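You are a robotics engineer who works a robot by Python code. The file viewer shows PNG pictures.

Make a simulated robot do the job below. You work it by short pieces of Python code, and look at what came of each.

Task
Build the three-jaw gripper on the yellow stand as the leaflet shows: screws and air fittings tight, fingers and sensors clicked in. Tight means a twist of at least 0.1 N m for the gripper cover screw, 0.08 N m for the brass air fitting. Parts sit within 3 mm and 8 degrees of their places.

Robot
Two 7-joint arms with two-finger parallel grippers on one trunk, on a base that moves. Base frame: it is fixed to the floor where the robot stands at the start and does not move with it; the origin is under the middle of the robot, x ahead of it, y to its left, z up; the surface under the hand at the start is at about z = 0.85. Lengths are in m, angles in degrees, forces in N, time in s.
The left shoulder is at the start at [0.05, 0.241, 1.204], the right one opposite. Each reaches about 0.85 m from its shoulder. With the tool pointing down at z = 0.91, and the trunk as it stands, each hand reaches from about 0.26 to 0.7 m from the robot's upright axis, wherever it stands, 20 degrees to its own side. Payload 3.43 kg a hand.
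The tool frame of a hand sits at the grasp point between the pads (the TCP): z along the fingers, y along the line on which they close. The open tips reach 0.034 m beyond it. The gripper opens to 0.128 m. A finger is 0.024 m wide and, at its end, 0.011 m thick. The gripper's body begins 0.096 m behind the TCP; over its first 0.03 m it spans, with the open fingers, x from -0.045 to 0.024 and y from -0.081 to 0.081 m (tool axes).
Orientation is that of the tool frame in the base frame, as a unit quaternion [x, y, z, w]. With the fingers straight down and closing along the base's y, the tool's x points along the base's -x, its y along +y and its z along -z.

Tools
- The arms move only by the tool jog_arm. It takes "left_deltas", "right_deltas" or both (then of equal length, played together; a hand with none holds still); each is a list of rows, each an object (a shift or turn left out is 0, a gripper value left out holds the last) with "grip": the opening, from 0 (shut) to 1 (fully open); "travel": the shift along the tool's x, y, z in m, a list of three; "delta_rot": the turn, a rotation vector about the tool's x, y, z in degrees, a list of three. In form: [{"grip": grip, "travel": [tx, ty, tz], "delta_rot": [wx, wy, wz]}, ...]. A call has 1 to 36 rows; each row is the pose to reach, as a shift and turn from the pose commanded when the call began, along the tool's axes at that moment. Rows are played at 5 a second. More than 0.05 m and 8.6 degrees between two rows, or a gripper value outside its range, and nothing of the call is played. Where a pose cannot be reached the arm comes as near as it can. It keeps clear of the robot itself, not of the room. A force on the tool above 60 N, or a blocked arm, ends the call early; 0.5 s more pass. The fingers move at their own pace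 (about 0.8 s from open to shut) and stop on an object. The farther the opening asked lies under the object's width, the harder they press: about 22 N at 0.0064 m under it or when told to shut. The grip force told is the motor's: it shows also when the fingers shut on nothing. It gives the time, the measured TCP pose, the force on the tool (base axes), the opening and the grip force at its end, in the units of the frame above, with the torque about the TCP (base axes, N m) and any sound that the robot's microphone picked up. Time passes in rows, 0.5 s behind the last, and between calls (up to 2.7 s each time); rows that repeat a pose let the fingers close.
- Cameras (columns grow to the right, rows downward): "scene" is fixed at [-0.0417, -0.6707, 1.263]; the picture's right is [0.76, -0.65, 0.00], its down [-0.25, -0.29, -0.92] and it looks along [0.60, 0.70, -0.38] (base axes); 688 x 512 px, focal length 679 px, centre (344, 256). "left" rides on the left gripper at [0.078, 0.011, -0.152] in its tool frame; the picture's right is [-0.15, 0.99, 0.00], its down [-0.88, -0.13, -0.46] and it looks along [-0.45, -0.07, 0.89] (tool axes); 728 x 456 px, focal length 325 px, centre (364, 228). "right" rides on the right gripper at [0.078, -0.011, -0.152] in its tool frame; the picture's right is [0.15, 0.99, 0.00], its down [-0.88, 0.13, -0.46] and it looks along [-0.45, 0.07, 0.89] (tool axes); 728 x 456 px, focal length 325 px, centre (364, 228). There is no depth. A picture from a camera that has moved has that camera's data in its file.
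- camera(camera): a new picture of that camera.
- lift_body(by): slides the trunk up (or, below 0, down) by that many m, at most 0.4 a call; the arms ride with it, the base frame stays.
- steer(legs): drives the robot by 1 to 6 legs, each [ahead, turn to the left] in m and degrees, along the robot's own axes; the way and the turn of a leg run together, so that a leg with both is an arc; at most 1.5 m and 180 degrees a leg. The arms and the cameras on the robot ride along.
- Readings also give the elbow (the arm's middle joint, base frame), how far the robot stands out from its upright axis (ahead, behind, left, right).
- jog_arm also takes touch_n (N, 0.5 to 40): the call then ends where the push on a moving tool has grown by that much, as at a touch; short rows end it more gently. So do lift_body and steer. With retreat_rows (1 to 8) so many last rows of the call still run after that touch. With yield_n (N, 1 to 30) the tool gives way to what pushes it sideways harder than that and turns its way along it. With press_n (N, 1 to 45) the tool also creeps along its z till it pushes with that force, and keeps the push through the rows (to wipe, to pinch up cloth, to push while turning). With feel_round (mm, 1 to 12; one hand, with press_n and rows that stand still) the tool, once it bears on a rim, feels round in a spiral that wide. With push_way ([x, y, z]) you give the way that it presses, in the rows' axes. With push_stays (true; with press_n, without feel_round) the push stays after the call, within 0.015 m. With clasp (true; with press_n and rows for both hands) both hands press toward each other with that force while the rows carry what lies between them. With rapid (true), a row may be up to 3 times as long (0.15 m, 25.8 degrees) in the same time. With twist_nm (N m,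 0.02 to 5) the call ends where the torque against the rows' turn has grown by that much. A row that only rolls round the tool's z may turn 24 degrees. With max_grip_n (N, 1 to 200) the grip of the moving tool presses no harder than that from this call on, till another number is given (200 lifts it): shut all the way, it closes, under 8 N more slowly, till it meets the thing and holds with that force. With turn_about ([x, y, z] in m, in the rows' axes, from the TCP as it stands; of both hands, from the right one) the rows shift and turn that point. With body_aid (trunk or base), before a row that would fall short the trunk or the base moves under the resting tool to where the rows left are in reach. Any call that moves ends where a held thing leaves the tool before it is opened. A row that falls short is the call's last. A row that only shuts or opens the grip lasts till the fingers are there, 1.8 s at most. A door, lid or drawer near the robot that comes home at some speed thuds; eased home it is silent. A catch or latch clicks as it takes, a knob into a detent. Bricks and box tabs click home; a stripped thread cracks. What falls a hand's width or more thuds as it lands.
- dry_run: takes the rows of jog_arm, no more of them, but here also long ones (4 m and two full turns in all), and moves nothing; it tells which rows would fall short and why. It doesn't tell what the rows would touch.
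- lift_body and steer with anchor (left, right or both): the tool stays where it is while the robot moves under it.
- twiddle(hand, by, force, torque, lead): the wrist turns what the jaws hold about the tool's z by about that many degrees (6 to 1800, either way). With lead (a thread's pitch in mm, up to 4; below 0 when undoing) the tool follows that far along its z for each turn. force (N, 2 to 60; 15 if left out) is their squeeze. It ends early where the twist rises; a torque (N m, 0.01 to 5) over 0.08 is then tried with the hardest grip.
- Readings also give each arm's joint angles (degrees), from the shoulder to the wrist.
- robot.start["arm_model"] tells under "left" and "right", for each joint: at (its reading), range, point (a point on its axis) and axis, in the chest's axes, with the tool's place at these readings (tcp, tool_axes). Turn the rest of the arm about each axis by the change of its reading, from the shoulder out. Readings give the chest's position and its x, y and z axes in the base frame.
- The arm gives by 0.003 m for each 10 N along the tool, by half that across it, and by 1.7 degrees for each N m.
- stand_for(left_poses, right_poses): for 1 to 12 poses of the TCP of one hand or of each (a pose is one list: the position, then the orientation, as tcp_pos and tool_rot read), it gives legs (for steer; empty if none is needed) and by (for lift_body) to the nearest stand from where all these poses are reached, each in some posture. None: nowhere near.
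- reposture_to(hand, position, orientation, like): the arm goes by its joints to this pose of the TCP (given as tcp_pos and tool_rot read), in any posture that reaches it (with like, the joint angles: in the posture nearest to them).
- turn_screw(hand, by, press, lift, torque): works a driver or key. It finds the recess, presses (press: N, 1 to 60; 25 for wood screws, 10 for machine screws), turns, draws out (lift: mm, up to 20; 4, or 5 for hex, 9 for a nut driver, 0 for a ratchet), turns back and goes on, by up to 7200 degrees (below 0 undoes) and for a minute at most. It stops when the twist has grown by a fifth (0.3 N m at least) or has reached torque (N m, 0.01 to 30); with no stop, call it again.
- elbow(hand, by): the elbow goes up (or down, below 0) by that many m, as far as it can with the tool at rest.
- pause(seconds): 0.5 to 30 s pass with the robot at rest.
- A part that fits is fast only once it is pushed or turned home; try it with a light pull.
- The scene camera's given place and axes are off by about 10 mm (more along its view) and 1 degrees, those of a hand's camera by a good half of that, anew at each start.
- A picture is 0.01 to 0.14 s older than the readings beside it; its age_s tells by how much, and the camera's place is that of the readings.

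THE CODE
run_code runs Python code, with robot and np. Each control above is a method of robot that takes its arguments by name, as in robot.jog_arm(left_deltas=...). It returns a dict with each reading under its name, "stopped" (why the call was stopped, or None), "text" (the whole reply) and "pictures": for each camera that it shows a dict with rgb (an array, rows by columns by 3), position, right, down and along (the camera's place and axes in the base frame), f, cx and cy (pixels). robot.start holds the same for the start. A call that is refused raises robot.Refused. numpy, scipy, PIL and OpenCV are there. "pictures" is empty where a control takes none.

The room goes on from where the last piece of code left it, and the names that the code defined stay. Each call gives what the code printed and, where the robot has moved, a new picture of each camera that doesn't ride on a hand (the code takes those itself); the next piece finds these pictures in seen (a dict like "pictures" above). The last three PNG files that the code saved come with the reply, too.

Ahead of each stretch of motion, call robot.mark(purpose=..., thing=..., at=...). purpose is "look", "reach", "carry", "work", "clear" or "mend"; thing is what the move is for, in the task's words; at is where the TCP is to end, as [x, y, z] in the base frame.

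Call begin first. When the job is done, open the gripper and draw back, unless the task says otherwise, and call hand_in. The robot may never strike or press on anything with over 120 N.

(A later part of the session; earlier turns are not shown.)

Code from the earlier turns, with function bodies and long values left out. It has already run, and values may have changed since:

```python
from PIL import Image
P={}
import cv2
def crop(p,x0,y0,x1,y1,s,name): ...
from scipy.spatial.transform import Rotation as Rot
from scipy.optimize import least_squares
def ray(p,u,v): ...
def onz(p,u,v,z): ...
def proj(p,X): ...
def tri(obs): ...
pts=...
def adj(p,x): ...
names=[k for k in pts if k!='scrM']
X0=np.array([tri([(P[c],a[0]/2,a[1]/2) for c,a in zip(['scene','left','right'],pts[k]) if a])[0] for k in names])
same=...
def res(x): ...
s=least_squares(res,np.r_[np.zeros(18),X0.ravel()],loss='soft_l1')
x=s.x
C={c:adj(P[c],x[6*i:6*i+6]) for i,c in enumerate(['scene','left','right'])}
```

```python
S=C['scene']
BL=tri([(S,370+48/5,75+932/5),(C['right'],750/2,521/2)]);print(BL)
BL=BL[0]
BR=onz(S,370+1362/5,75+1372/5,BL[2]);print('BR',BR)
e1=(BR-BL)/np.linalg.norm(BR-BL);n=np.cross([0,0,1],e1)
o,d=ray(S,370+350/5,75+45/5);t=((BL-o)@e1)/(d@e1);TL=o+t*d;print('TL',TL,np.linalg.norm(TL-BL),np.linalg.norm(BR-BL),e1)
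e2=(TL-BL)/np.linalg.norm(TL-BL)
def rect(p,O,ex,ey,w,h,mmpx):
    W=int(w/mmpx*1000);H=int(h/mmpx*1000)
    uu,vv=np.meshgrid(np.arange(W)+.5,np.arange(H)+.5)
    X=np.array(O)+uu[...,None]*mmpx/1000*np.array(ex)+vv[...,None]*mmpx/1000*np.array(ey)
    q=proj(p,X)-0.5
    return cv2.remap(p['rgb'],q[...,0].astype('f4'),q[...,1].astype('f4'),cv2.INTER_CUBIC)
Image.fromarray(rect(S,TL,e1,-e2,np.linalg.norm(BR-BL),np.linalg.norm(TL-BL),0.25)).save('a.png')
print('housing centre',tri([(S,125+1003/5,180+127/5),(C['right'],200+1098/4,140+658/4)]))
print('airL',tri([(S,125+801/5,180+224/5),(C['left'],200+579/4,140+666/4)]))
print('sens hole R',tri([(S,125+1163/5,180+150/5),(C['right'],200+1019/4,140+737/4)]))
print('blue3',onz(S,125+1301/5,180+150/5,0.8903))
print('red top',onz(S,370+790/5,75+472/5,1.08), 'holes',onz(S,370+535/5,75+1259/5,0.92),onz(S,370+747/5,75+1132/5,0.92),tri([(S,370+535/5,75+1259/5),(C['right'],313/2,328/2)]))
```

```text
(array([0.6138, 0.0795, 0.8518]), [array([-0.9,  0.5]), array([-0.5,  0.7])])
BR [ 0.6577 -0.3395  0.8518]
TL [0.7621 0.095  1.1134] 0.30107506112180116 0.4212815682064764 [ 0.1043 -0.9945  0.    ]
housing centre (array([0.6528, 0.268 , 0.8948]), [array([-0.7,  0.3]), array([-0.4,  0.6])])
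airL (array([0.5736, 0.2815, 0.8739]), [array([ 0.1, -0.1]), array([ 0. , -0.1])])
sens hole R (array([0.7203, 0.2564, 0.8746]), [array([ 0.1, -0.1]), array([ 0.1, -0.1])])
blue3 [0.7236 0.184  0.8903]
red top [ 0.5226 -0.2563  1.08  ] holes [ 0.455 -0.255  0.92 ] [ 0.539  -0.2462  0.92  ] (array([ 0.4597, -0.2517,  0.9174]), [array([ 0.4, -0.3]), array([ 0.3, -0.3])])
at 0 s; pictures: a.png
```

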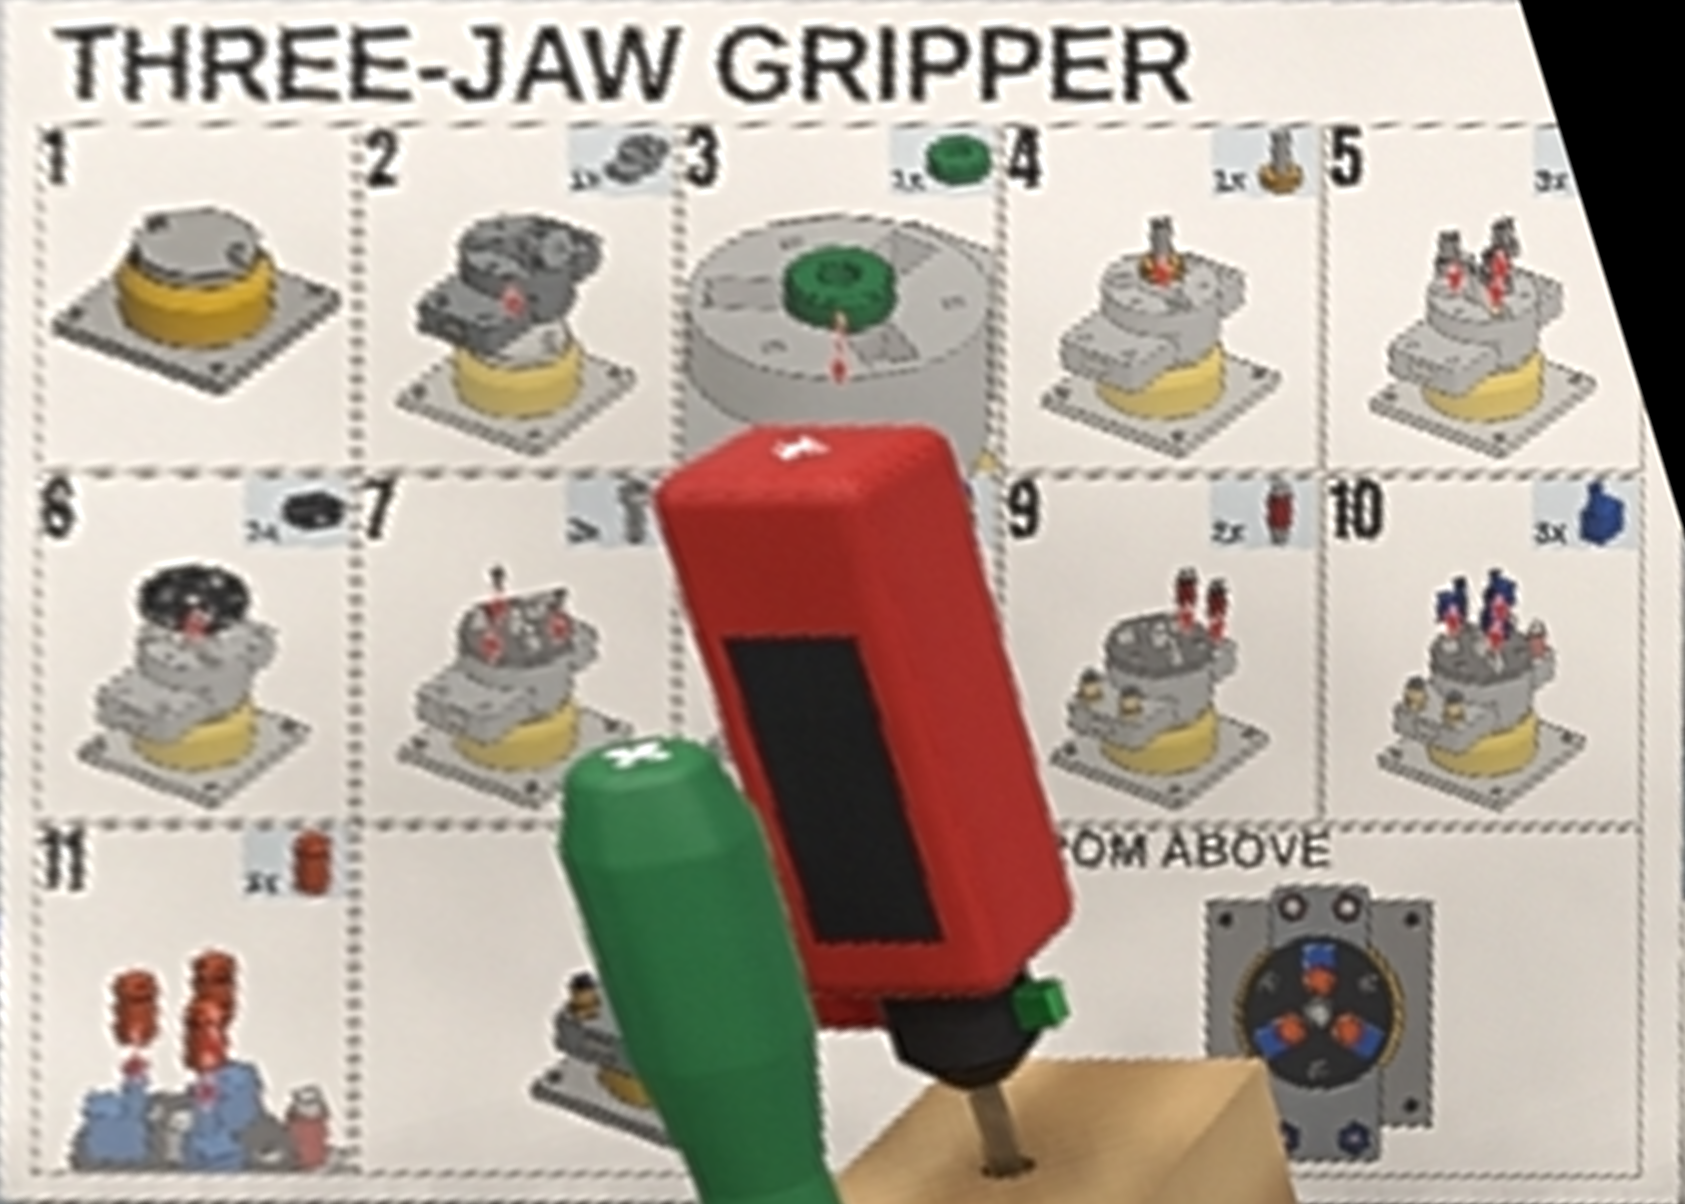

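```python
def Rd(yaw=0,pitch=0,roll=0):
    # tool down, yawed about base z; pitch>0 tips the fingers forward (away from the hand camera)
    R0=Rot.from_quat([0,1,0,0])
    return Rot.from_euler('z',yaw,degrees=True)*Rot.from_euler('y',-pitch,degrees=True)*Rot.from_euler('x',roll,degrees=True)*R0
def pose(p,R): return [float(a) for a in p]+[float(a) for a in R.as_quat()]
print(Rd(0,30).as_matrix())
tests={'housing':((0.653,0.268,0.90),6),'green':((0.601,0.429,0.887),0),'cover':((0.50,0.439,0.9),0),'blue3':((0.722,0.184,0.89),0),'blue2':((0.585,0.159,0.89),0),'or2':((0.387,0.478,0.89),0),'stand':((0.363,0.209,0.97),0),'stand180':((0.363,0.209,0.97),-170)}
for k,(p,y) in tests.items():
    r=robot.stand_for(left_poses=[pose(p,Rd(y))]);print(k,r['text'])
r=robot.stand_for(left_poses=[pose(p,Rd(y)) for p,y in tests.values()],right_poses=[pose(p,Rd(0)) for p in [(0.276,-0.168,0.89),(0.305,-0.326,0.91),(0.363,0.209,0.98),(0.363,0.24,1.16),(0.545,-0.245,1.15)]]);print(r['text'])
for u,v in [(0,230),(770,0)]: print('table edge',onz(C['left'],u/2,v/2,0.85))
print(onz(S,118,342,0.85),onz(S,400,512,0.85))
```

```text
[[-0.866  0.     0.5  ]
 [ 0.     1.     0.   ]
 [-0.5    0.    -0.866]]
housing legs: [[0.0, -30.0]]
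by: 0.0
green legs: [[0.0, -90.0], [-0.075, 0.0], [0.0, 60.0]]
by: 0.0
cover legs: []
by: 0.0
blue3 legs: [[0.0, -90.0], [-0.075, 0.0], [0.0, 30.0]]
by: -0.2
blue2 legs: [[0.0, -15.0]]
by: 0.0
or2 legs: []
by: 0.0
stand legs: []
by: 0.0
stand180 legs: []
by: 0.0
legs: None
by: None
table edge [ 0.2254 -0.1065  0.85  ]
table edge [0.1747 0.3929 0.85  ]
[0.1939 0.1064 0.85  ] [ 0.2564 -0.3453  0.85  ]
at 0 s; pictures: scene
```

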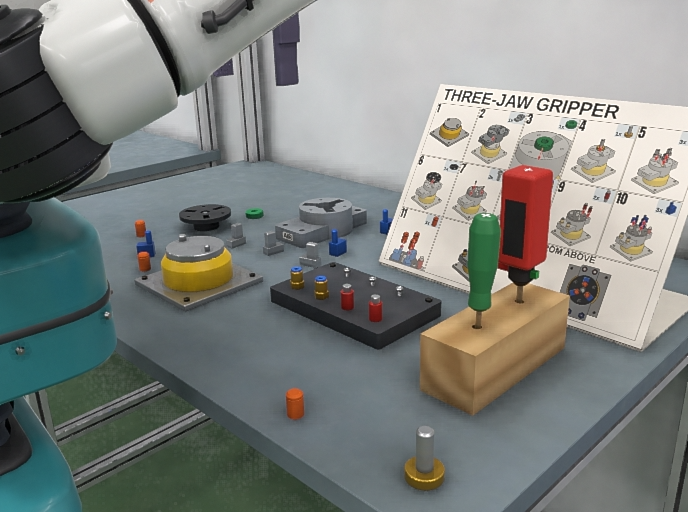

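```python
AM=robot.start['arm_model']
def fk(h,q,full=False):
    m=AM[h];R=np.eye(3);t=np.zeros(3);pts_=[];axs=[]
    for i in range(7):
        p=np.array(m['point'][i]);a=np.array(m['axis'][i]);a=a/np.linalg.norm(a)
        pts_.append(R@p+t);axs.append(R@a)
        Ri=Rot.from_rotvec(a*np.radians(q[i]-m['at'][i])).as_matrix()
        t=R@(p-Ri@p)+t;R=R@Ri
    pos=R@np.array(m['tcp'])+t;Rt=R@np.array(m['tool_axes']).T
    return (pos,Rt,np.array(pts_),np.array(axs)) if full else (pos,Rt)
def ik(h,pos,R,q0,chest=(0,0,1.204),head=0,margin=3,it=60):
    Rc=Rot.from_euler('z',head,degrees=True).as_matrix()
    pt=Rc.T@(np.array(pos)-chest);Rt=Rc.T@R.as_matrix()
    rg=np.array(AM[h]['range']);lo=rg[:,0]+margin;hi=rg[:,1]-margin
    q=np.clip(np.array(q0,float),lo,hi)
    for k in range(it):
        p,Rm,pp,ax=fk(h,q,True)
        e=np.r_[pt-p,0.3*Rot.from_matrix(Rt@Rm.T).as_rotvec()]
        if np.linalg.norm(e)<1e-4:break
        J=np.vstack([np.cross(ax,p-pp).T,0.3*ax.T])
        act=np.ones(7,bool)
        for _ in range(3):
            Ja=J*act
            dq=np.degrees(Ja.T@np.linalg.solve(Ja@Ja.T+1e-4*np.eye(6),e))
            bad=((q>=hi)&(dq>0))|((q<=lo)&(dq<0))
            if not bad.any():break
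            act&=~bad
        dq*=min(1,15/max(1e-9,np.abs(dq).max()))
        q=np.clip(q+dq,lo,hi)
    return q,np.linalg.norm(e)
for j4 in (2,10,20,30,45):
    q=np.array(AM['left']['at']);q[3]=j4;p,R,pp,ax=fk('left',q,True);print(j4,np.linalg.norm(pp[5]-pp[1]))
rng=np.random.default_rng(0)
def reach(h,pos,R,**k):
    rg=np.array(AM[h]['range']);best=None
    for i in range(10):
        q,e=ik(h,pos,R,AM[h]['at'] if i==0 else rng.uniform(rg[:,0],rg[:,1]),**k)
        if best is None or e<best[1]:best=(q,e)
        if e<3e-4:break
    return np.round(best[0]),round(best[1]*1000,1)
for k,(p,y) in tests.items(): print(k,reach('left',p,Rd(y)))
for p in [(0.276,-0.168,0.89),(0.305,-0.326,0.91),(0.363,0.209,0.98),(0.363,0.24,1.16),(0.363,0.24,1.10),(0.545,-0.245,1.15)]:
    print(p,reach('right',p,Rd(0)),robot.stand_for(right_poses=[pose(p,Rd(0))])['text'].replace('\n',' '))
def dry(h,ps):
    p0=np.array(robot.start[h+'_tcp_pos']);R0=Rd(0)
    rows=[{'travel':list(R0.inv().apply(np.array(p)-p0)),'delta_rot':list(np.degrees((R0.inv()*R).as_rotvec()))} for p,R in ps]
    return robot.dry_run(**{h+'_deltas':rows})['text']
for k in ['housing','green','blue2','blue3']:
    print(k,dry('left',[(tests[k][0],Rd(tests[k][1]))]))
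```

```text
2 0.6106384868607171
10 0.6111977173743918
20 0.6077115827686472
30 0.5996016923666493
45 0.5789119685369477
housing (array([  91.,   -4.,  139.,   21., -137.,  -76.,   -4.]), np.float64(0.1))
green (array([  90.,    1.,  113.,   39., -108.,  -75.,  -38.]), np.float64(0.0))
cover (array([-62., 131.,  28.,  79., 120., -58.,  11.]), np.float64(0.1))
blue3 (array([  83.,    0.,  -92.,   11.,  -90.,   77., -169.]), np.float64(53.7))
blue2 (array([ 74.,  20., -75.,  61.,  73., -91.,  38.]), np.float64(0.0))
or2 (array([-40., 107.,  15., 101.,  99., -62.,  17.]), np.float64(0.0))
stand (array([-42., 144.,  33., 126., 112., -52.,  62.]), np.float64(0.0))
stand180 (array([ -51.,  135.,   45.,  126.,  105.,  -63., -103.]), np.float64(0.1))
(0.276, -0.168, 0.89) (array([ 77.,  50., -97., 139.,  72., -86.,  90.]), np.float64(0.0)) legs: [] by: 0.0
(0.305, -0.326, 0.91) (array([ 74.,  83., -86., 134.,  80., -82.,  52.]), np.float64(0.0)) legs: [] by: 0.0
(0.363, 0.209, 0.98) (array([ 84., -20., -80.,  68.,  80., -96.,  90.]), np.float64(35.1)) legs: [[0.0, -90.0], [-0.075, 0.0], [0.0, 90.0]] by: 0.0
(0.363, 0.24, 1.16) (array([117., -20., -82.,  54., 111., -93.,  87.]), np.float64(85.5)) legs: [[0.0, -90.0], [-0.15, 0.0], [0.0, 90.0]] by: 0.0
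(0.363, 0.24, 1.1) (array([ 121.,  -20., -100.,   64.,  125.,  -79.,   83.]), np.float64(56.2)) legs: [[0.0, -90.0], [-0.15, 0.0], [0.0, 90.0]] by: 0.0
(0.545, -0.245, 1.15) (array([ 105.,   34.,  -80.,   68.,   95., -111.,   37.]), np.float64(0.0)) legs: [[0.0, 15.0]] by: 0.0
housing left hand would fall short: row 1 (row 1: joint 1, 2 at its end (1 is at the shoulder); short by 0.108 m and 1.0 degrees; another posture of the arm reaches the last pose; with body_aid the robot looks for a place from which the rows are in reach)
green left hand would fall short: row 1 (row 1: joint 1, 2 at its end (1 is at the shoulder); short by 0.046 m and 0.0 degrees; another posture of the arm reaches the last pose; with body_aid the robot looks for a place from which the rows are in reach)
blue2 left hand would fall short: row 1 (row 1: joint 1, 2 at its end (1 is at the shoulder); short by 0.11 m and 0.0 degrees; another posture of the arm reaches the last pose; with body_aid the robot looks for a place from which the rows are in reach)
blue3 left hand would fall short: row 1 (row 1: joint 1, 2 at its end (1 is at the shoulder); short by 0.204 m and 0.0 degrees; no clear posture reaches the last pose from here; it does with the base 0.2 m ahead and 0.0 to the left; it does with the tool turned by [0.0, -30.0, 0.0] degrees about the base axes; with body_aid the robot looks for a place from which the rows are in reach)
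at 0 s; pictures: scene
```

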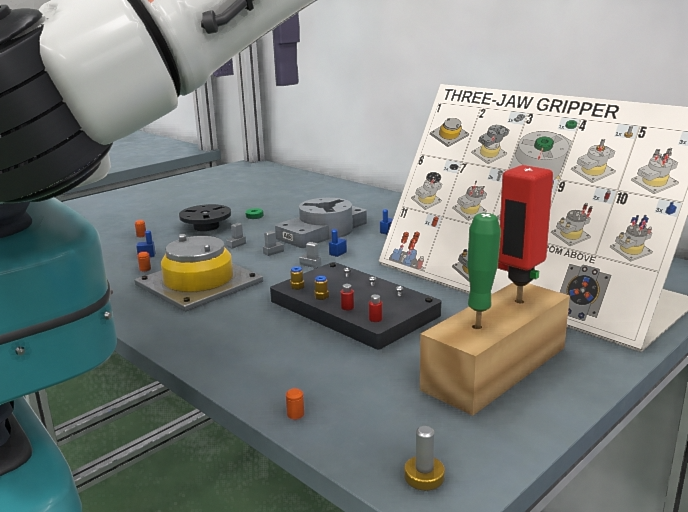

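```python
Lp={'housing':(0.653,0.268,0.90),'green':(0.601,0.429,0.885),'jawR':(0.533,0.147,0.9),'cover':(0.50,0.439,0.9),'blue3':(0.722,0.184,0.89),'blue1':(0.355,0.37,0.89),'or1':(0.325,0.319,0.89),'or2':(0.387,0.478,0.89),'st':(0.363,0.209,0.97),'stH':(0.363,0.209,1.06)}
Rp={'piston':(0.305,-0.326,0.91),'or3':(0.276,-0.168,0.89),'drv':(0.545,-0.245,1.03),'drvH':(0.545,-0.245,1.12),'scrL':(0.516,0.039,1.05),'scrLH':(0.516,0.039,1.1),'scrR':(0.526,-0.06,1.1),'st':(0.363,0.209,0.97),'stD':(0.38,0.236,1.12),'stDH':(0.38,0.236,1.18),'fit':(0.29,0.225,0.97)}
qL=[85,30,-75,85,85,-95,50];qR=[95,20,-78,85,95,-100,70]
def score(b,dz,margin=6,verbose=False):
    out={}
    for h,D,q0 in (('left',Lp,qL),('right',Rp,qR)):
        for k,p in D.items():
            q,e=ik(h,p,Rd(b[2]),q0,chest=(b[0],b[1],1.204+dz),head=b[2],margin=margin,it=30)
            if verbose:print(h,k,np.round(q),round(e*1000,1))
            if e>1e-3 or q[3]<28: out[h[0]+'_'+k]=(int(e*1000),int(q[3]))
    return out
import time;t=time.time()
for dx in (0,0.04):
  for y in (0.08,0.13,0.18,0.23):
    for hd in (-30,-20,-10):
        print(dx,y,hd,score((dx-0.102*y,y,hd),0))
print(time.time()-t)
for u,v in [(260,106),(330,40),(390,60),(490,70),(570,40),(610,30)]: print('wheel',onz(C['left'],u/2,v/2,0.0),onz(C['left'],u/2,v/2,0.1),onz(C['left'],u/2,v/2,0.2))
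```

```text
0 0.08 -30 {'l_blue1': (13, 138), 'l_or1': (49, 138), 'l_st': (32, 138), 'l_stH': (18, 138), 'r_drv': (23, 8), 'r_drvH': (34, 8), 'r_scrL': (100, 47), 'r_scrLH': (90, 47), 'r_scrR': (43, 38), 'r_st': (192, 76), 'r_stD': (215, 68), 'r_stDH': (211, 62), 'r_fit': (197, 87)}
0 0.08 -20 {'l_blue3': (2, 8), 'l_or1': (28, 138), 'l_st': (1, 138), 'r_drvH': (1, 8), 'r_scrL': (24, 42), 'r_scrLH': (26, 40), 'r_st': (119, 74), 'r_stD': (121, 70), 'r_stDH': (153, 59), 'r_fit': (124, 86)}
0 0.08 -10 {'l_blue3': (35, 8), 'l_or1': (1, 138), 'r_st': (35, 75), 'r_stD': (67, 65), 'r_stDH': (83, 56), 'r_fit': (52, 85)}
0 0.13 -30 {'l_blue1': (24, 138), 'l_or1': (52, 138), 'l_st': (15, 138), 'l_stH': (1, 138), 'r_drv': (33, 8), 'r_drvH': (45, 8), 'r_scrL': (65, 43), 'r_scrLH': (63, 42), 'r_scrR': (30, 30), 'r_st': (131, 77), 'r_stD': (162, 67), 'r_stDH': (164, 61), 'r_fit': (138, 87)}
0 0.13 -20 {'l_blue3': (14, 8), 'l_blue1': (2, 138), 'l_or1': (25, 138), 'r_drv': (0, 10), 'r_drvH': (12, 8), 'r_scrLH': (4, 34), 'r_st': (45, 78), 'r_stD': (94, 65), 'r_stDH': (99, 58), 'r_fit': (58, 88)}
0 0.13 -10 {'l_blue3': (47, 8), 'r_stD': (16, 63), 'r_stDH': (23, 57)}
0 0.18 -30 {'l_blue3': (0, 17), 'l_blue1': (26, 138), 'l_or1': (44, 138), 'r_drv': (47, 8), 'r_drvH': (58, 8), 'r_scrL': (39, 38), 'r_scrLH': (43, 37), 'r_scrR': (23, 23), 'r_st': (54, 79), 'r_stD': (111, 66), 'r_stDH': (116, 60), 'r_fit': (61, 89)}
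0 0.18 -20 {'l_blue3': (29, 8), 'l_or1': (14, 138), 'r_drv': (13, 8), 'r_drvH': (25, 8), 'r_stD': (34, 66), 'r_stDH': (42, 58)}
0 0.18 -10 {'l_blue3': (63, 8), 'r_drvH': (0, 25)}
0 0.23 -30 {'l_blue3': (14, 8), 'l_blue1': (18, 138), 'l_or1': (27, 138), 'r_drv': (63, 8), 'r_drvH': (74, 8), 'r_scrL': (23, 31), 'r_scrLH': (29, 30), 'r_scrR': (25, 14), 'r_st': (5, 75), 'r_stD': (60, 65), 'r_stDH': (65, 58)}
0 0.23 -20 {'l_blue3': (47, 8), 'r_drv': (30, 8), 'r_drvH': (41, 8)}
0 0.23 -10 {'l_housing': (6, 8), 'l_blue3': (81, 8), 'r_drv': (0, 17), 'r_drvH': (10, 8)}
0.04 0.08 -30 {'l_blue1': (39, 138), 'l_or1': (77, 138), 'l_st': (63, 138), 'l_stH': (47, 138), 'r_drvH': (4, 8), 'r_scrL': (71, 53), 'r_scrLH': (58, 52), 'r_scrR': (8, 42), 'r_st': (148, 85), 'r_stD': (197, 73), 'r_stDH': (161, 81), 'r_fit': (198, 93)}
0.04 0.08 -20 {'l_blue1': (25, 138), 'l_or1': (58, 138), 'l_st': (30, 138), 'l_stH': (16, 138), 'r_st': (82, 86), 'r_stD': (132, 71), 'r_stDH': (136, 65), 'r_fit': (135, 92)}
0.04 0.08 -10 {'l_blue3': (4, 8), 'l_blue1': (3, 138), 'l_or1': (31, 138), 'r_or3': (5, 138), 'r_st': (30, 82), 'r_stD': (57, 69), 'r_stDH': (73, 62), 'r_fit': (58, 92)}
0.04 0.13 -30 {'l_blue1': (52, 138), 'l_or1': (81, 138), 'l_st': (42, 138), 'l_stH': (28, 138), 'r_drv': (3, 8), 'r_drvH': (15, 8), 'r_scrL': (33, 49), 'r_scrLH': (31, 47), 'r_st': (122, 82), 'r_stD': (145, 73), 'r_stDH': (130, 69), 'r_fit': (123, 95)}
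0.04 0.13 -20 {'l_blue1': (32, 138), 'l_or1': (55, 138), 'l_st': (9, 138), 'r_st': (38, 84), 'r_stD': (72, 71), 'r_stDH': (81, 65), 'r_fit': (51, 96)}
0.04 0.13 -10 {'l_blue3': (17, 8), 'l_blue1': (5, 138), 'l_or1': (25, 138), 'r_stDH': (1, 65)}
0.04 0.18 -30 {'l_blue1': (55, 138), 'l_or1': (72, 138), 'l_or2': (9, 138), 'l_st': (16, 138), 'l_stH': (2, 138), 'r_drv': (17, 8), 'r_drvH': (29, 8), 'r_scrL': (3, 43), 'r_scrLH': (8, 42), 'r_st': (45, 83), 'r_stD': (86, 72), 'r_stDH': (89, 66), 'r_fit': (44, 97)}
0.04 0.18 -20 {'l_blue3': (0, 8), 'l_blue1': (29, 138), 'l_or1': (42, 138), 'r_drvH': (0, 21), 'r_stD': (6, 73), 'r_stDH': (17, 65)}
0.04 0.18 -10 {'l_blue3': (33, 8), 'l_or1': (10, 138)}
0.04 0.23 -30 {'l_blue1': (48, 138), 'l_or1': (53, 138), 'l_or2': (20, 138), 'r_drv': (34, 8), 'r_drvH': (46, 8), 'r_scrR': (0, 25), 'r_stD': (28, 72), 'r_stDH': (35, 65)}
0.04 0.23 -20 {'l_blue3': (18, 8), 'l_blue1': (18, 138), 'l_or1': (21, 138), 'r_drv': (1, 8), 'r_drvH': (13, 8)}
0.04 0.23 -10 {'l_blue3': (52, 8)}
7.627769231796265
wheel [ 0.0856 -0.4467  0.    ] [ 0.0971 -0.3835  0.1   ] [ 0.1086 -0.3203  0.2   ]
wheel [ 0.0104 -0.2849  0.    ] [ 0.0277 -0.2343  0.1   ] [ 0.0451 -0.1837  0.2   ]
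wheel [ 0.0521 -0.1959  0.    ] [ 0.0662 -0.1523  0.1   ] [ 0.0803 -0.1086  0.2   ]
wheel [ 0.0903 -0.0324  0.    ] [ 0.1014 -0.0015  0.1   ] [0.1125 0.0294 0.2   ]
wheel [0.0675 0.1136 0.    ] [0.0804 0.1331 0.1   ] [0.0933 0.1526 0.2   ]
wheel [0.0633 0.183  0.    ] [0.0765 0.1971 0.1   ] [0.0897 0.2111 0.2   ]
at 0 s; pictures: none, as the robot has not moved
```

```python
for dz in (0.02,-0.08):
  for hd in (-25,-15,-10,0,10,15,20,25,30):
    print(dz,hd,score((0,0,hd),dz,margin=4))
print()
for b in [(0,0.16,-6),(0,0.18,-8),(0.01,0.18,-6),(0.0,0.2,-10)]: print(b,score(b,0,margin=6))
for nm,kw in {'a':dict(left_poses=[pose(Lp['housing'],Rd(0)),pose(Lp['st'],Rd(0))],right_poses=[pose(Rp['st'],Rd(0))]),
  'b':dict(left_poses=[pose(Lp['housing'],Rd(0)),pose(Lp['st'],Rd(0)),pose(Lp['green'],Rd(0))],right_poses=[pose(Rp['stD'],Rd(0)),pose(Rp['drv'],Rd(0)),pose(Rp['piston'],Rd(0))]),
  'c':dict(left_poses=[pose((0.66,0.24,0.9),Rd(0))],right_poses=[pose((0.66,-0.24,0.9),Rd(0))]),
  'd':dict(left_poses=[pose((0.62,0.24,0.9),Rd(0))],right_poses=[pose((0.62,-0.24,0.9),Rd(0))]),
  'e':dict(left_poses=[pose((0.70,0.24,0.9),Rd(0))],right_poses=[pose((0.70,-0.24,0.9),Rd(0))])}.items():
    print(nm,robot.stand_for(**kw)['text'].replace('\n',' '))
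for u,v in [(55,432),(165,385),(75,490),(205,415)]: print(onz(S,u,v,0.15),onz(S,u,v,0.3))
```

```text
0.02 -25 {'l_or1': (7, 140), 'l_st': (23, 140), 'l_stH': (14, 140), 'r_drv': (0, 26), 'r_drvH': (3, 9), 'r_scrL': (111, 49), 'r_scrLH': (105, 48), 'r_scrR': (39, 41), 'r_st': (197, 79), 'r_stD': (185, 75), 'r_stDH': (244, 62), 'r_fit': (209, 86)}
0.02 -15 {'l_blue3': (7, 6), 'r_scrL': (35, 44), 'r_scrLH': (36, 42), 'r_st': (135, 74), 'r_stD': (188, 63), 'r_stDH': (185, 58), 'r_fit': (149, 83)}
0.02 -10 {'l_blue3': (27, 6), 'r_scrLH': (4, 39), 'r_st': (106, 72), 'r_stD': (130, 63), 'r_stDH': (152, 56), 'r_fit': (165, 77)}
0.02 0 {'l_housing': (0, 15), 'l_blue3': (62, 6), 'r_st': (45, 66), 'r_stD': (71, 60), 'r_stDH': (80, 53), 'r_fit': (74, 78)}
0.02 10 {'l_housing': (36, 6), 'l_green': (18, 6), 'l_blue3': (98, 6), 'r_or3': (23, 140), 'r_stD': (3, 55), 'r_stDH': (16, 49)}
0.02 15 {'l_housing': (54, 6), 'l_green': (35, 6), 'l_blue3': (116, 6), 'r_piston': (9, 140), 'r_or3': (38, 140)}
0.02 20 {'l_housing': (72, 6), 'l_green': (53, 6), 'l_blue3': (138, 6), 'r_piston': (17, 140), 'r_or3': (53, 140)}
0.02 25 {'l_housing': (91, 6), 'l_green': (71, 6), 'l_jawR': (2, 29), 'l_blue3': (177, 6), 'r_piston': (22, 140), 'r_or3': (67, 140)}
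0.02 30 {'l_housing': (126, 6), 'l_green': (89, 6), 'l_jawR': (27, 34), 'l_cover': (6, 6), 'l_blue3': (164, 22), 'r_piston': (25, 140), 'r_or3': (80, 140)}
-0.08 -25 {'l_or1': (24, 140), 'l_st': (12, 140), 'l_stH': (14, 133), 'r_drv': (5, 6), 'r_drvH': (31, 6), 'r_scrL': (111, 46), 'r_scrLH': (108, 43), 'r_scrR': (53, 35), 'r_st': (237, 70), 'r_stD': (229, 61), 'r_stDH': (209, 56), 'r_fit': (230, 82)}
-0.08 -15 {'l_blue3': (0, 7), 'l_or1': (8, 140), 'r_drvH': (0, 23), 'r_scrL': (42, 41), 'r_scrLH': (49, 37), 'r_scrR': (4, 25), 'r_st': (168, 67), 'r_stD': (183, 55), 'r_stDH': (149, 56), 'r_fit': (176, 78)}
-0.08 -10 {'l_blue3': (20, 6), 'r_scrL': (11, 37), 'r_scrLH': (24, 33), 'r_st': (129, 65), 'r_stD': (155, 53), 'r_stDH': (120, 52), 'r_fit': (143, 77)}
-0.08 0 {'l_housing': (0, 25), 'l_blue3': (54, 6), 'r_or3': (6, 140), 'r_st': (47, 64), 'r_stD': (91, 49), 'r_stDH': (94, 45), 'r_fit': (71, 75)}
-0.08 10 {'l_housing': (31, 6), 'l_green': (7, 6), 'l_blue3': (90, 6), 'r_piston': (8, 140), 'r_or3': (40, 140), 'r_stD': (23, 45), 'r_stDH': (34, 43)}
-0.08 15 {'l_housing': (49, 6), 'l_green': (28, 6), 'l_blue3': (108, 6), 'r_piston': (18, 140), 'r_or3': (57, 140), 'r_stDH': (12, 37)}
-0.08 20 {'l_housing': (67, 6), 'l_green': (45, 6), 'l_blue3': (131, 6), 'r_piston': (27, 140), 'r_or3': (74, 140)}
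-0.08 25 {'l_housing': (85, 6), 'l_green': (63, 6), 'l_blue3': (170, 6), 'r_piston': (32, 140), 'r_or3': (89, 140)}
-0.08 30 {'l_housing': (120, 6), 'l_green': (81, 6), 'l_jawR': (25, 36), 'l_cover': (1, 7), 'l_blue3': (158, 22), 'r_piston': (35, 140), 'r_or3': (104, 140), 'r_drvH': (19, 90)}

(0, 0.16, -6) {'l_blue3': (58, 8)}
(0, 0.18, -8) {'l_blue3': (56, 8)}
(0.01, 0.18, -6) {'l_blue3': (55, 8)}
(0.0, 0.2, -10) {'l_blue3': (55, 8)}
a legs: [[0.0, -90.0], [-0.15, 0.0], [0.0, 75.0]] by: 0.0
b legs: None by: None
c legs: [[0.0, -45.0], [0.1061, 0.0], [0.0, 45.0]] by: 0.0
d legs: [[0.0, -45.0], [0.1061, 0.0], [0.0, 45.0]] by: 0.0
e legs: None by: None
[0.2891 1.0523 0.15  ] [0.2423 0.8192 0.3   ]
[0.6235 1.0722 0.15  ] [0.5315 0.8364 0.3   ]
[0.2504 0.7796 0.15  ] [0.2088 0.5834 0.3   ]
[0.6396 0.8496 0.15  ] [0.5455 0.6439 0.3   ]
at 0 s; pictures: scene
```

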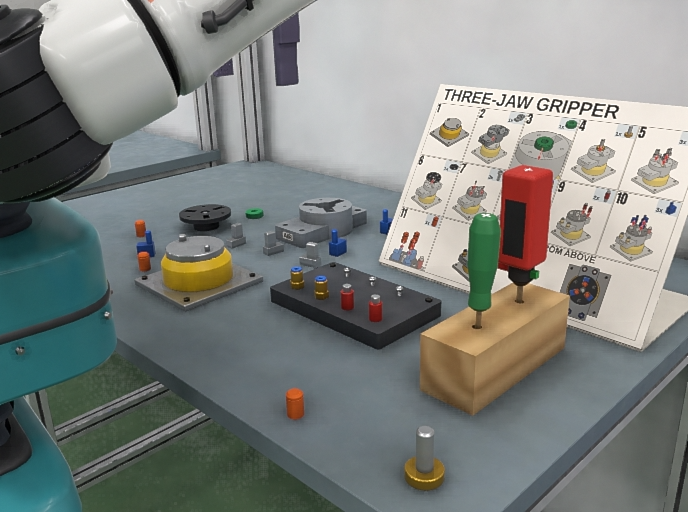

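```python
for b in [(0.02,0.18,-4),(0.02,0.18,-8),(0.03,0.19,-5),(0.03,0.21,-7),(0.035,0.17,-2)]:
    print(b,score(b,0,margin=9))
score((0.025,0.19,-6),0,margin=6,verbose=True)
for pit in (10,15,20): print(pit,ik('left',Lp['blue3'],Rd(6,pit),qL,chest=(0.025,0.19,1.204),head=-6))
```

```text
(0.02, 0.18, -4) {'l_blue3': (55, 11), 'l_or1': (1, 135), 'r_or3': (9, 135)}
(0.02, 0.18, -8) {'l_blue3': (41, 11), 'l_blue1': (2, 135), 'l_or1': (14, 135)}
(0.03, 0.19, -5) {'l_blue3': (47, 11), 'l_or1': (8, 135), 'r_or3': (10, 135)}
(0.03, 0.21, -7) {'l_blue3': (46, 11), 'l_blue1': (1, 135), 'l_or1': (7, 135)}
(0.035, 0.17, -2) {'l_blue3': (48, 11), 'l_or1': (8, 135), 'r_or3': (28, 135)}
left housing [ 80.  12. -82.  45.  79. -87.  32.] 0.1
left green [ 74.  43. -80.  75.  79. -87.  32.] 0.1
left jawR [ 78.   8. -84.  71.  77. -90.  62.] 0.0
left cover [ 72.  59. -79. 104.  80. -88.  45.] 0.0
left blue3 [ 79. -14. -23.   8.  20. -81.  17.] 47.5
left blue1 [ 67.  59. -84. 135.  73. -89.  75.] 0.0
left or1 [ 68.  48. -86. 137.  71. -92.  88.] 0.1
left or2 [ 66.  78. -80. 128.  77. -82.  51.] 0.1
left st [  80.   24.  -80.  120.   85. -100.   94.] 0.0
left stH [  90.   23.  -72.  117.   99. -106.   96.] 0.0
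right piston [ 73.  95. -85. 111.  87. -78.  17.] 0.0
right or3 [ 70.  86. -88. 136.  76. -79.  52.] 0.0
right drv [  92.   47.  -81.   66.   87. -100.   19.] 0.0
right drvH [ 103.   43.  -82.   58.   90. -109.   16.] 0.1
right scrL [  94.   23.  -81.   83.   92. -101.   61.] 0.0
right scrLH [  99.   22.  -78.   80.   95. -106.   60.] 0.1
right scrR [  98.   33.  -78.   80.   94. -107.   48.] 0.0
right st [ 87.   4. -87. 103.  88. -93.  99.] 0.0
right stD [ 103.   -3.  -75.   88.  103. -104.   94.] 0.0
right stDH [ 109.   -4.  -71.   81.  108. -109.   92.] 0.0
right fit [ 88.  -0. -88. 113.  89. -93. 113.] 0.0
10 (array([ 81.5034, -14.2706, -82.7071,   5.    ,  74.2227, -73.3425,  32.4764]), np.float64(0.024719598614673086))
15 (array([ 81.5898, -18.862 , -80.9982,   5.    ,  70.8494, -68.0517,  30.418 ]), np.float64(0.006885816704594873))
20 (array([ 79.2513,  -5.6446, -83.6919,  26.1961,  64.0178, -69.5634,  47.3169]), np.float64(2.8551621586773686e-05))
at 0 s; pictures: none, as the robot has not moved
```

```python
PICS=[]
last={}
def brief(r,hs=('left','right')):
    last.update({k:v for k,v in r.items() if k not in('pictures','text')})
    s=f"t={r.get('time_s')} stop={r.get('stopped')}"
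    for h in hs:
        if h+'_tcp_pos' in r:
            s+=f"\n {h}: p={r[h+'_tcp_pos']} q={r[h+'_tool_rot']} F={r[h+'_ft_force']} T={r[h+'_torque']} w={r[h+'_gripper_width']} g={r[h+'_finger_force']} j={r[h+'_joint angles']}"
    known=('time_s','left_','right_','trunk travel','robot x','stands out','chest ')
    ex=[l for l in r['text'].split('\n') if not l.startswith(known)]
    if ex:s+='\n '+' | '.join(ex)
    print(s)
def snap(c,save=None,s=2):
    r=robot.camera(camera=c);p=dict(r['pictures'][c]);p['cam']=c
    src=r if 'left_tcp_pos' in r else last
    if c!='scene':
        p['tcp']=np.array(src[c+'_tcp_pos']);p['rot']=Rot.from_quat(src[c+'_tool_rot']);p['j']=src[c+'_joint angles'];p['w']=src[c+'_gripper_width']
        if 'CMD' in globals(): p['cmd']=(CMD[c][0].copy(),CMD[c][1])
    p['id']=len(PICS);PICS.append(p)
    if save:
        im=Image.fromarray(p['rgb']);im.resize((im.width*s,im.height*s),Image.BICUBIC).save(save)
    return p
last.update({k:v for k,v in robot.start.items() if k not in('pictures','text')})
for c in ['scene','left','right']:
    p=dict(P[c]);p['cam']=c;p['id']=len(PICS)
    if c!='scene':p['tcp']=np.array(last[c+'_tcp_pos']);p['rot']=Rot.from_quat(last[c+'_tool_rot']);p['j']=last[c+'_joint angles'];p['w']=0.128
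    PICS.append(p)
robot.mark(purpose='reach',thing='the yellow stand and the parts',at=[0.36,0.50,1.134])
r=robot.steer(legs=[[0,-96.3],[-0.181,0],[0,90.3]])
print(r['text']);brief(r,())
a=snap('left','a.png');b=snap('right','b.png')
for p in PICS:
    if p['cam']!='scene':print(p['id'],p['cam'],p['rot'].inv().apply(p['position']-p['tcp']),p['rot'].inv().apply(p['right']),p['rot'].inv().apply(p['along']))
print(robot.camera(camera='left').keys())
```

```text
time_s: 7.4
left_tcp_pos: [0.3042, -0.3263, 1.1353]
left_tool_rot: [0.765, 0.644, 0.0, 0.0]
left_ft_force: [0.5, -0.7, -0.3]
left_torque: [0.04, 0.0, -0.01]
left_gripper_width: 0.1281
left_finger_force: 0.1
left_joint angles: [7.5, 118.4, 12.6, 122.9, 124.7, -90.5, 34.5]
left_elbow: [0.5031, -0.1025, 1.3567]
right_tcp_pos: [-0.0378, -0.3327, 1.1998]
right_tool_rot: [0.765, 0.644, 0.0, 0.0]
right_ft_force: [-0.1, 0.2, 0.0]
right_torque: [-0.02, 0.02, -0.01]
right_gripper_width: 0.1278
right_finger_force: 0.0
right_joint angles: [112.1, 6.5, -72.7, 85.5, 111.7, -110.2, 86.3]
right_elbow: [-0.3044, -0.2483, 1.3235]
trunk travel left (down, up): [-0.375, 0.026]
robot x, y, heading: [0.0055, 0.0384, -99.8]
stands out: [0.417, 0.28, 0.586, 0.319]
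chest position: [0.0057, 0.0372, 1.2031]
chest axes: [[-0.1723, -0.985, 0.0], [0.985, -0.1723, 0.0], [0.0, 0.0, 1.0]]
stops so far: 1
stopped in leg 2: the robot was blocked (the scanner: something stands in the base's way); the commanded pose is now the measured one
t=7.4 stop=stopped in leg 2: the robot was blocked (the scanner: something stands in the base's way); the commanded pose is now the measured one
 stops so far: 1 | stopped in leg 2: the robot was blocked (the scanner: something stands in the base's way); the commanded pose is now the measured one
1 left [ 0.0791  0.0115 -0.1526] [-0.1448  0.9895  0.0001] [-0.4515 -0.0662  0.8898]
2 right [ 0.0756 -0.0137 -0.1515] [ 0.1433  0.9897 -0.0026] [-0.4523  0.0679  0.8893]
3 left [ 0.0776  0.0114 -0.1512] [-0.1471  0.9892  0.0022] [-0.4511 -0.0691  0.8898]
4 right [ 0.077  -0.0107 -0.1519] [0.1424 0.9898 0.0005] [-0.4536  0.0647  0.8889]
dict_keys(['stopped', 'text', 'taken', 'pictures'])
at 7 s; pictures: scene, a.png, b.png
```

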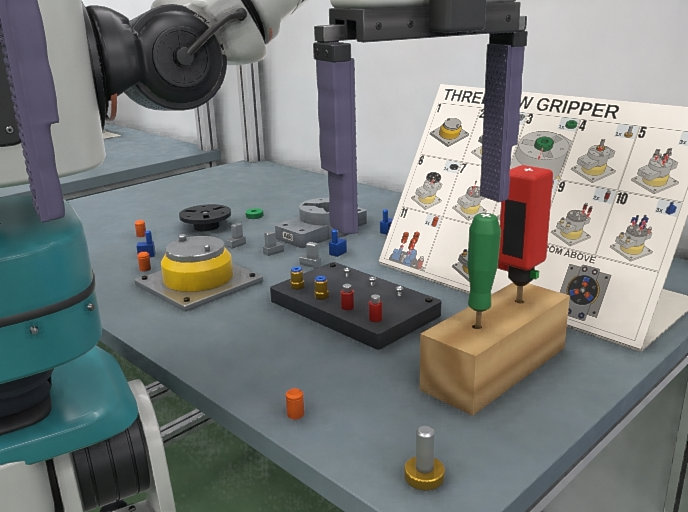

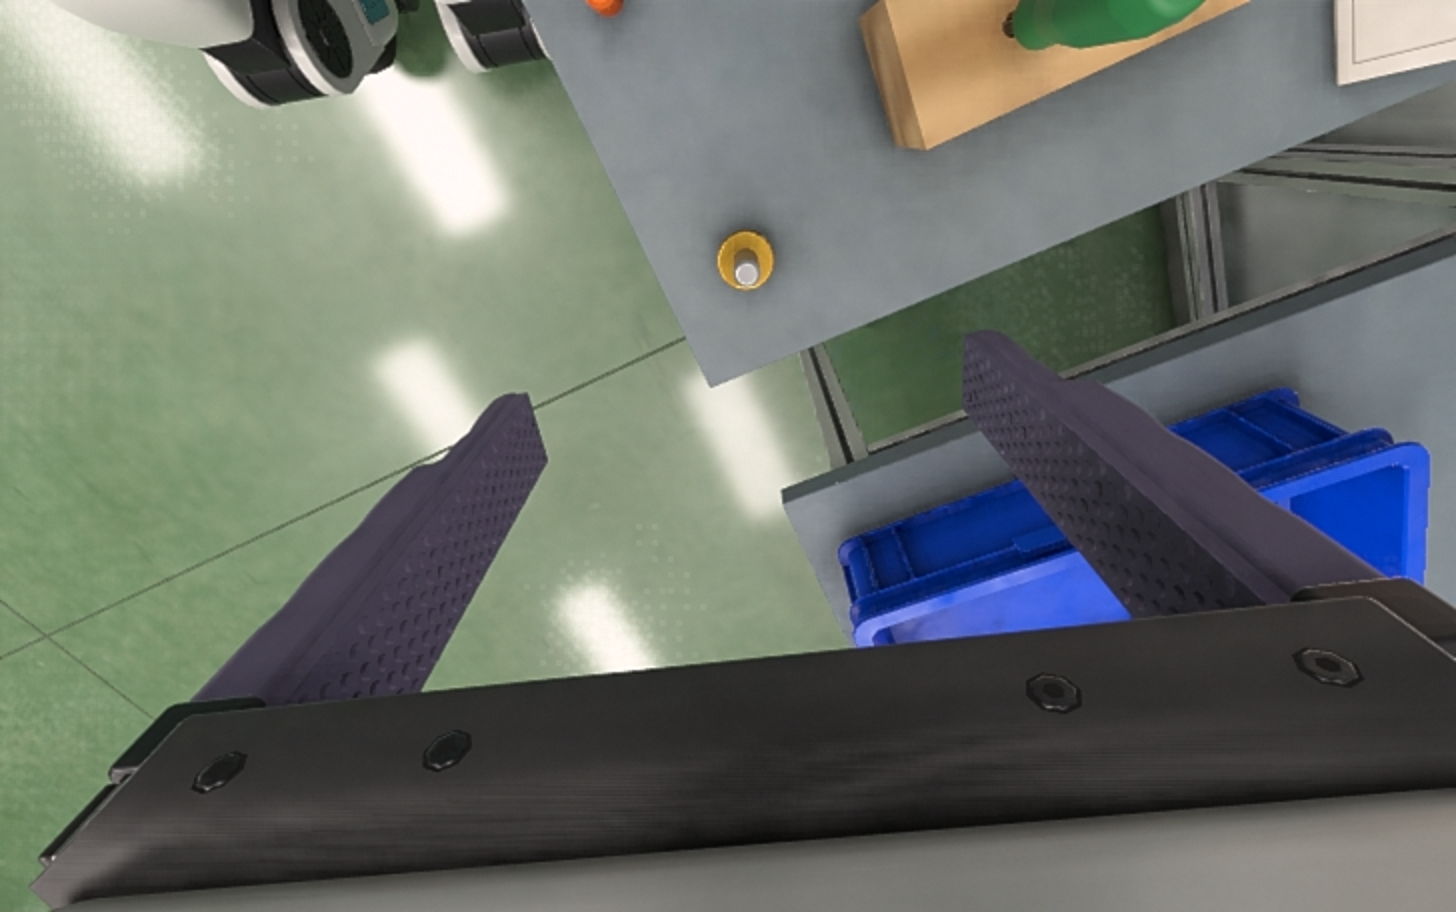

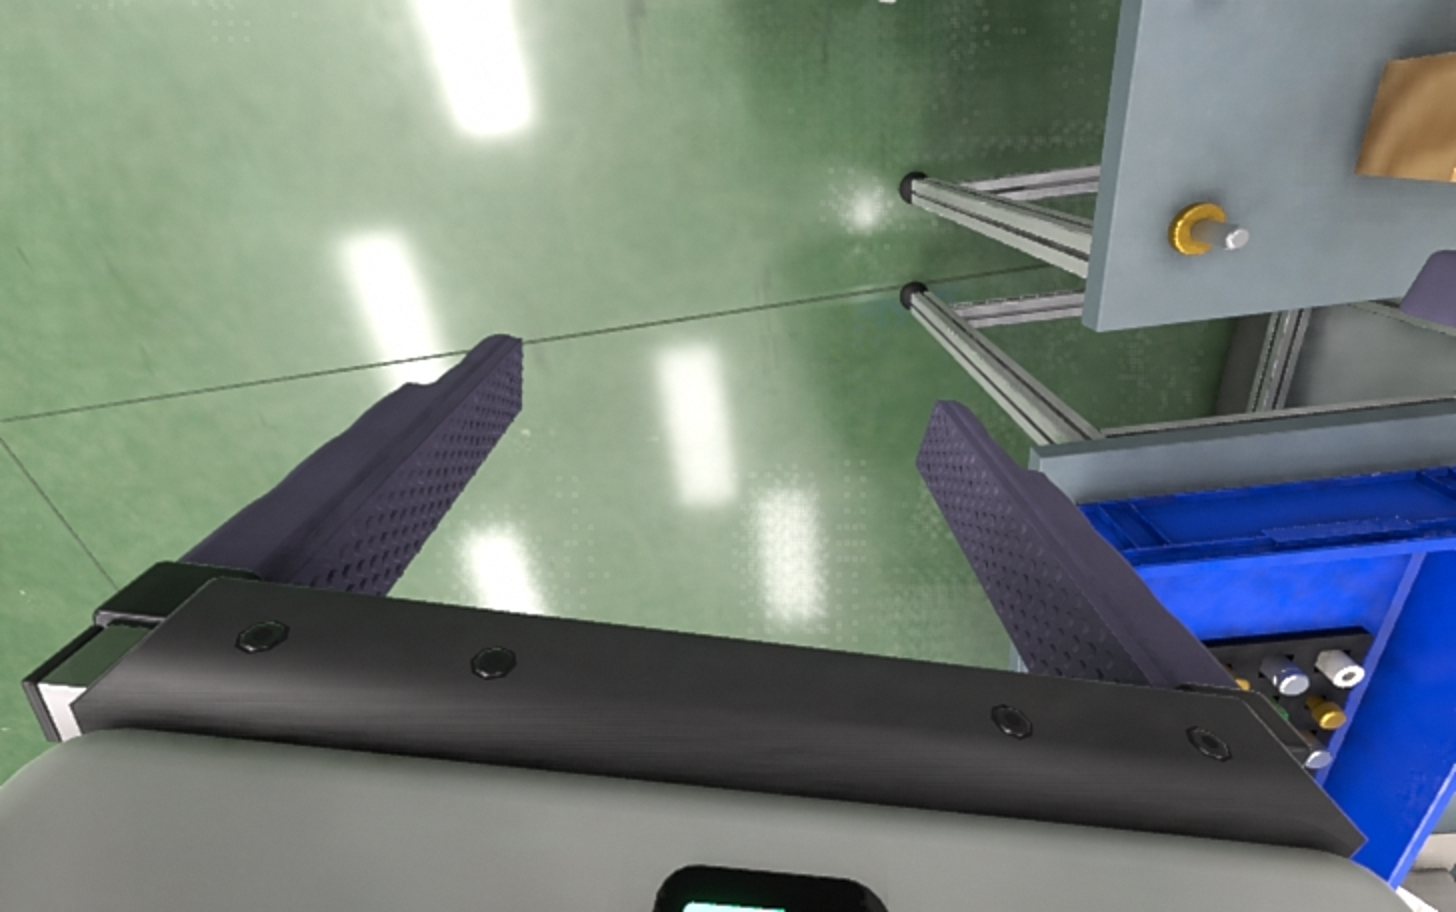

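```python
xs0=x.copy()
sc=snap('scene')
La=adj(PICS[3],xs0[6:12]);Rb=adj(PICS[4],xs0[12:18])
print('piston',tri([(La,747/2,273/2),(Rb,1237/2,237/2),(S,851/2,861/2),(C['right'],85,25)]))
print('table corner',tri([(La,712/2,386/2),(Rb,1098/2,331/2)]))
print('leg drum',tri([(La,495/2,50/2),(S,108,470)]))
print('table foot',onz(Rb,912/2,187/2,0.0))
for u,v in [(130,385),(160,420),(174,500)]:
    o,d=ray(S,u,v);print([o+d*((yy-o[1])/d[1]) for yy in (-0.1,0.0,0.1)])
crop(sc,0,180,260,512,4,'a.png')
for nm,kw in {'a':dict(left_poses=[pose(Lp['housing'],Rd(0)),pose(Lp['st'],Rd(0))],right_poses=[pose(Rp['st'],Rd(0))]),
  'b':dict(left_poses=[pose(Lp['housing'],Rd(0)),pose(Lp['st'],Rd(0))],right_poses=[pose(Rp['stD'],Rd(0))]),
  'c':dict(left_poses=[pose((0.5,0.45,0.9),Rd(0)),pose((0.55,0.7,0.9),Rd(0))],right_poses=[pose((0.5,0.2,0.9),Rd(0)),pose((0.5,-0.2,0.9),Rd(0))])}.items():
    print(nm,robot.stand_for(**kw)['text'].replace('\n',' '))
```

```text
piston (array([ 0.3072, -0.3283,  0.8987]), [array([-2.8, -1.6]), array([-2.1, -1.5]), array([ 3.5, -0.5]), array([-2.8,  1.7])])
table corner (array([ 0.2608, -0.4083,  0.849 ]), [array([0.1, 0.1]), array([-0. , -0.1])])
leg drum (array([ 0.1447, -0.1411,  0.8193]), [array([-54.1, -12.1]), array([64.6,  7.2])])
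table foot [ 0.3229 -0.3725  0.    ]
[array([ 0.1319, -0.1   ,  0.9101]), array([0.1649, 0.    , 0.849 ]), array([0.1979, 0.1   , 0.7879])]
[array([ 0.156 , -0.1   ,  0.8589]), array([0.1932, 0.    , 0.7888]), array([0.2304, 0.1   , 0.7188])]
[array([ 0.1582, -0.1   ,  0.7563]), array([0.1958, 0.    , 0.6684]), array([0.2334, 0.1   , 0.5804])]
a legs: [[-0.075, 0.0], [0.0, 90.0]] by: 0.0
b legs: None by: None
c legs: [[0.0, 18.4], [-0.2372, 0.0], [0.0, 71.6]] by: -0.1
at 7 s; pictures: scene, a.png
```

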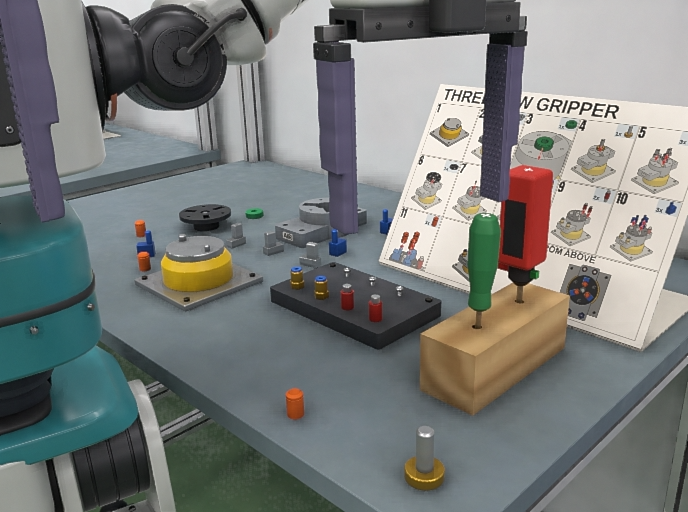

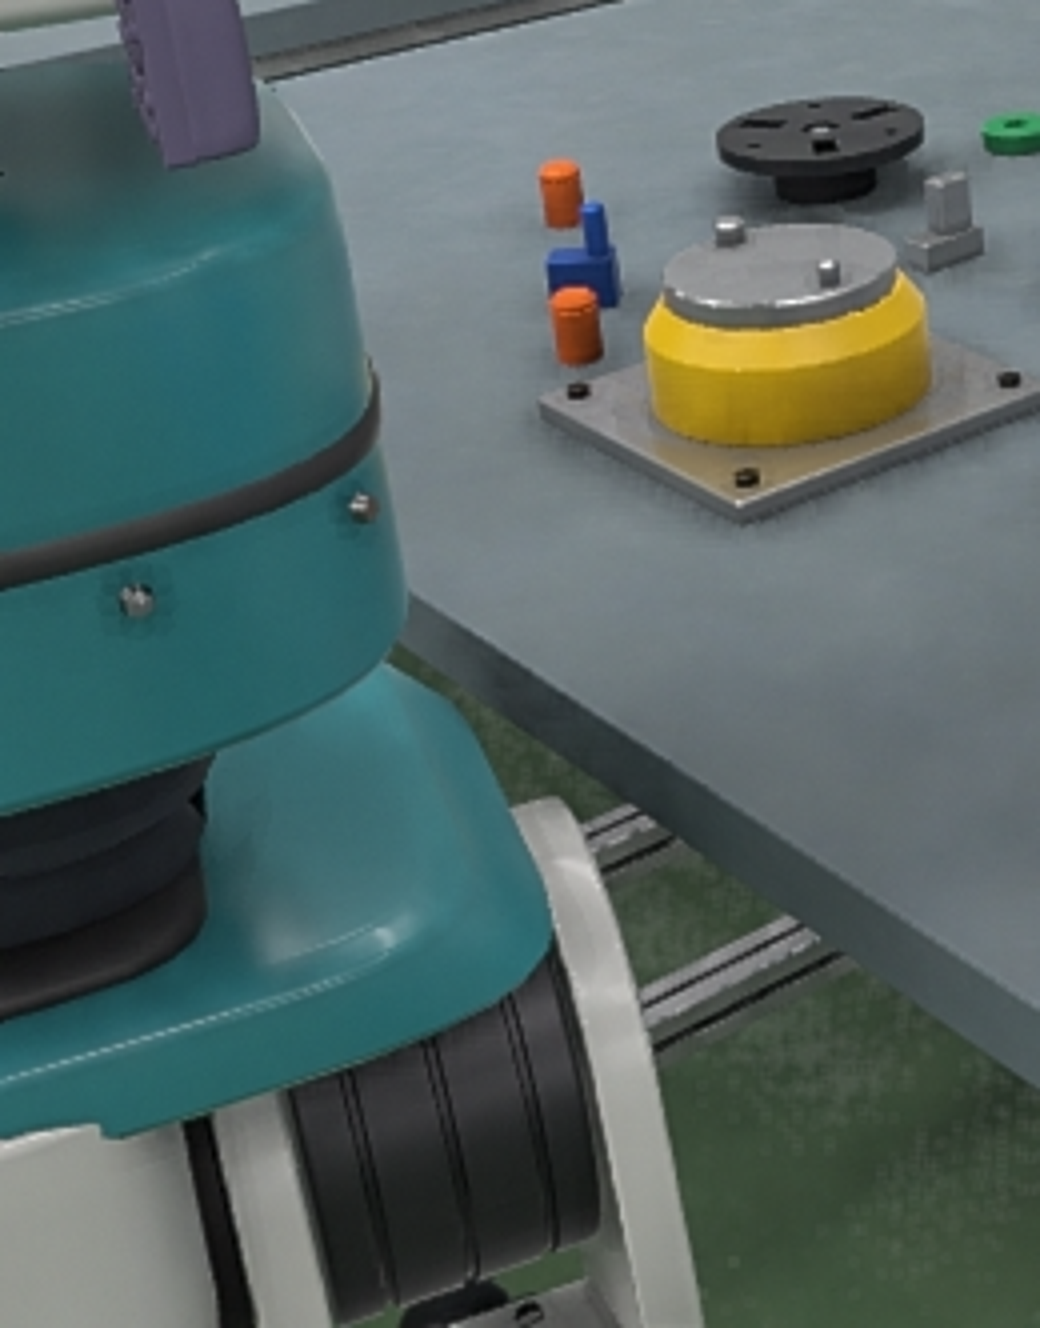

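```python
robot.mark(purpose='reach',thing='the yellow stand and the parts',at=[0.36,0.50,1.134])
r=robot.steer(legs=[[0,19],[-0.148,0],[0,73],[0.04,0]])
print(r['text']);brief(r,())
a=snap('left','a.png');b=snap('right','b.png')
```

```text
time_s: 13.7
left_tcp_pos: [0.384, 0.48, 1.1344]
left_tool_rot: [0.076, 0.997, 0.0, 0.0]
left_ft_force: [0.5, 0.1, -0.6]
left_torque: [0.0, 0.03, -0.03]
left_gripper_width: 0.1281
left_finger_force: 0.1
left_joint angles: [7.5, 118.4, 12.6, 122.9, 124.6, -90.5, 34.5]
left_elbow: [0.1529, 0.6765, 1.3582]
right_tcp_pos: [0.3982, 0.1366, 1.1996]
right_tool_rot: [0.077, 0.997, -0.001, 0.001]
right_ft_force: [-0.3, -0.1, 0.0]
right_torque: [-0.03, 0.04, -0.02]
right_gripper_width: 0.1278
right_finger_force: 0.0
right_joint angles: [112.0, 6.5, -72.7, 85.4, 111.6, -110.2, 86.2]
right_elbow: [0.3178, -0.1311, 1.325]
trunk travel left (down, up): [-0.375, 0.026]
robot x, y, heading: [0.0268, 0.177, -8.8]
stands out: [0.418, 0.28, 0.586, 0.319]
chest position: [0.0261, 0.1748, 1.2036]
chest axes: [[0.9883, -0.1527, -0.0008], [0.1527, 0.9883, 0.0], [0.0008, -0.0001, 1.0]]
stops so far: 1
t=13.7 stop=None
 stops so far: 1
at 14 s; pictures: scene, a.png, b.png
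```

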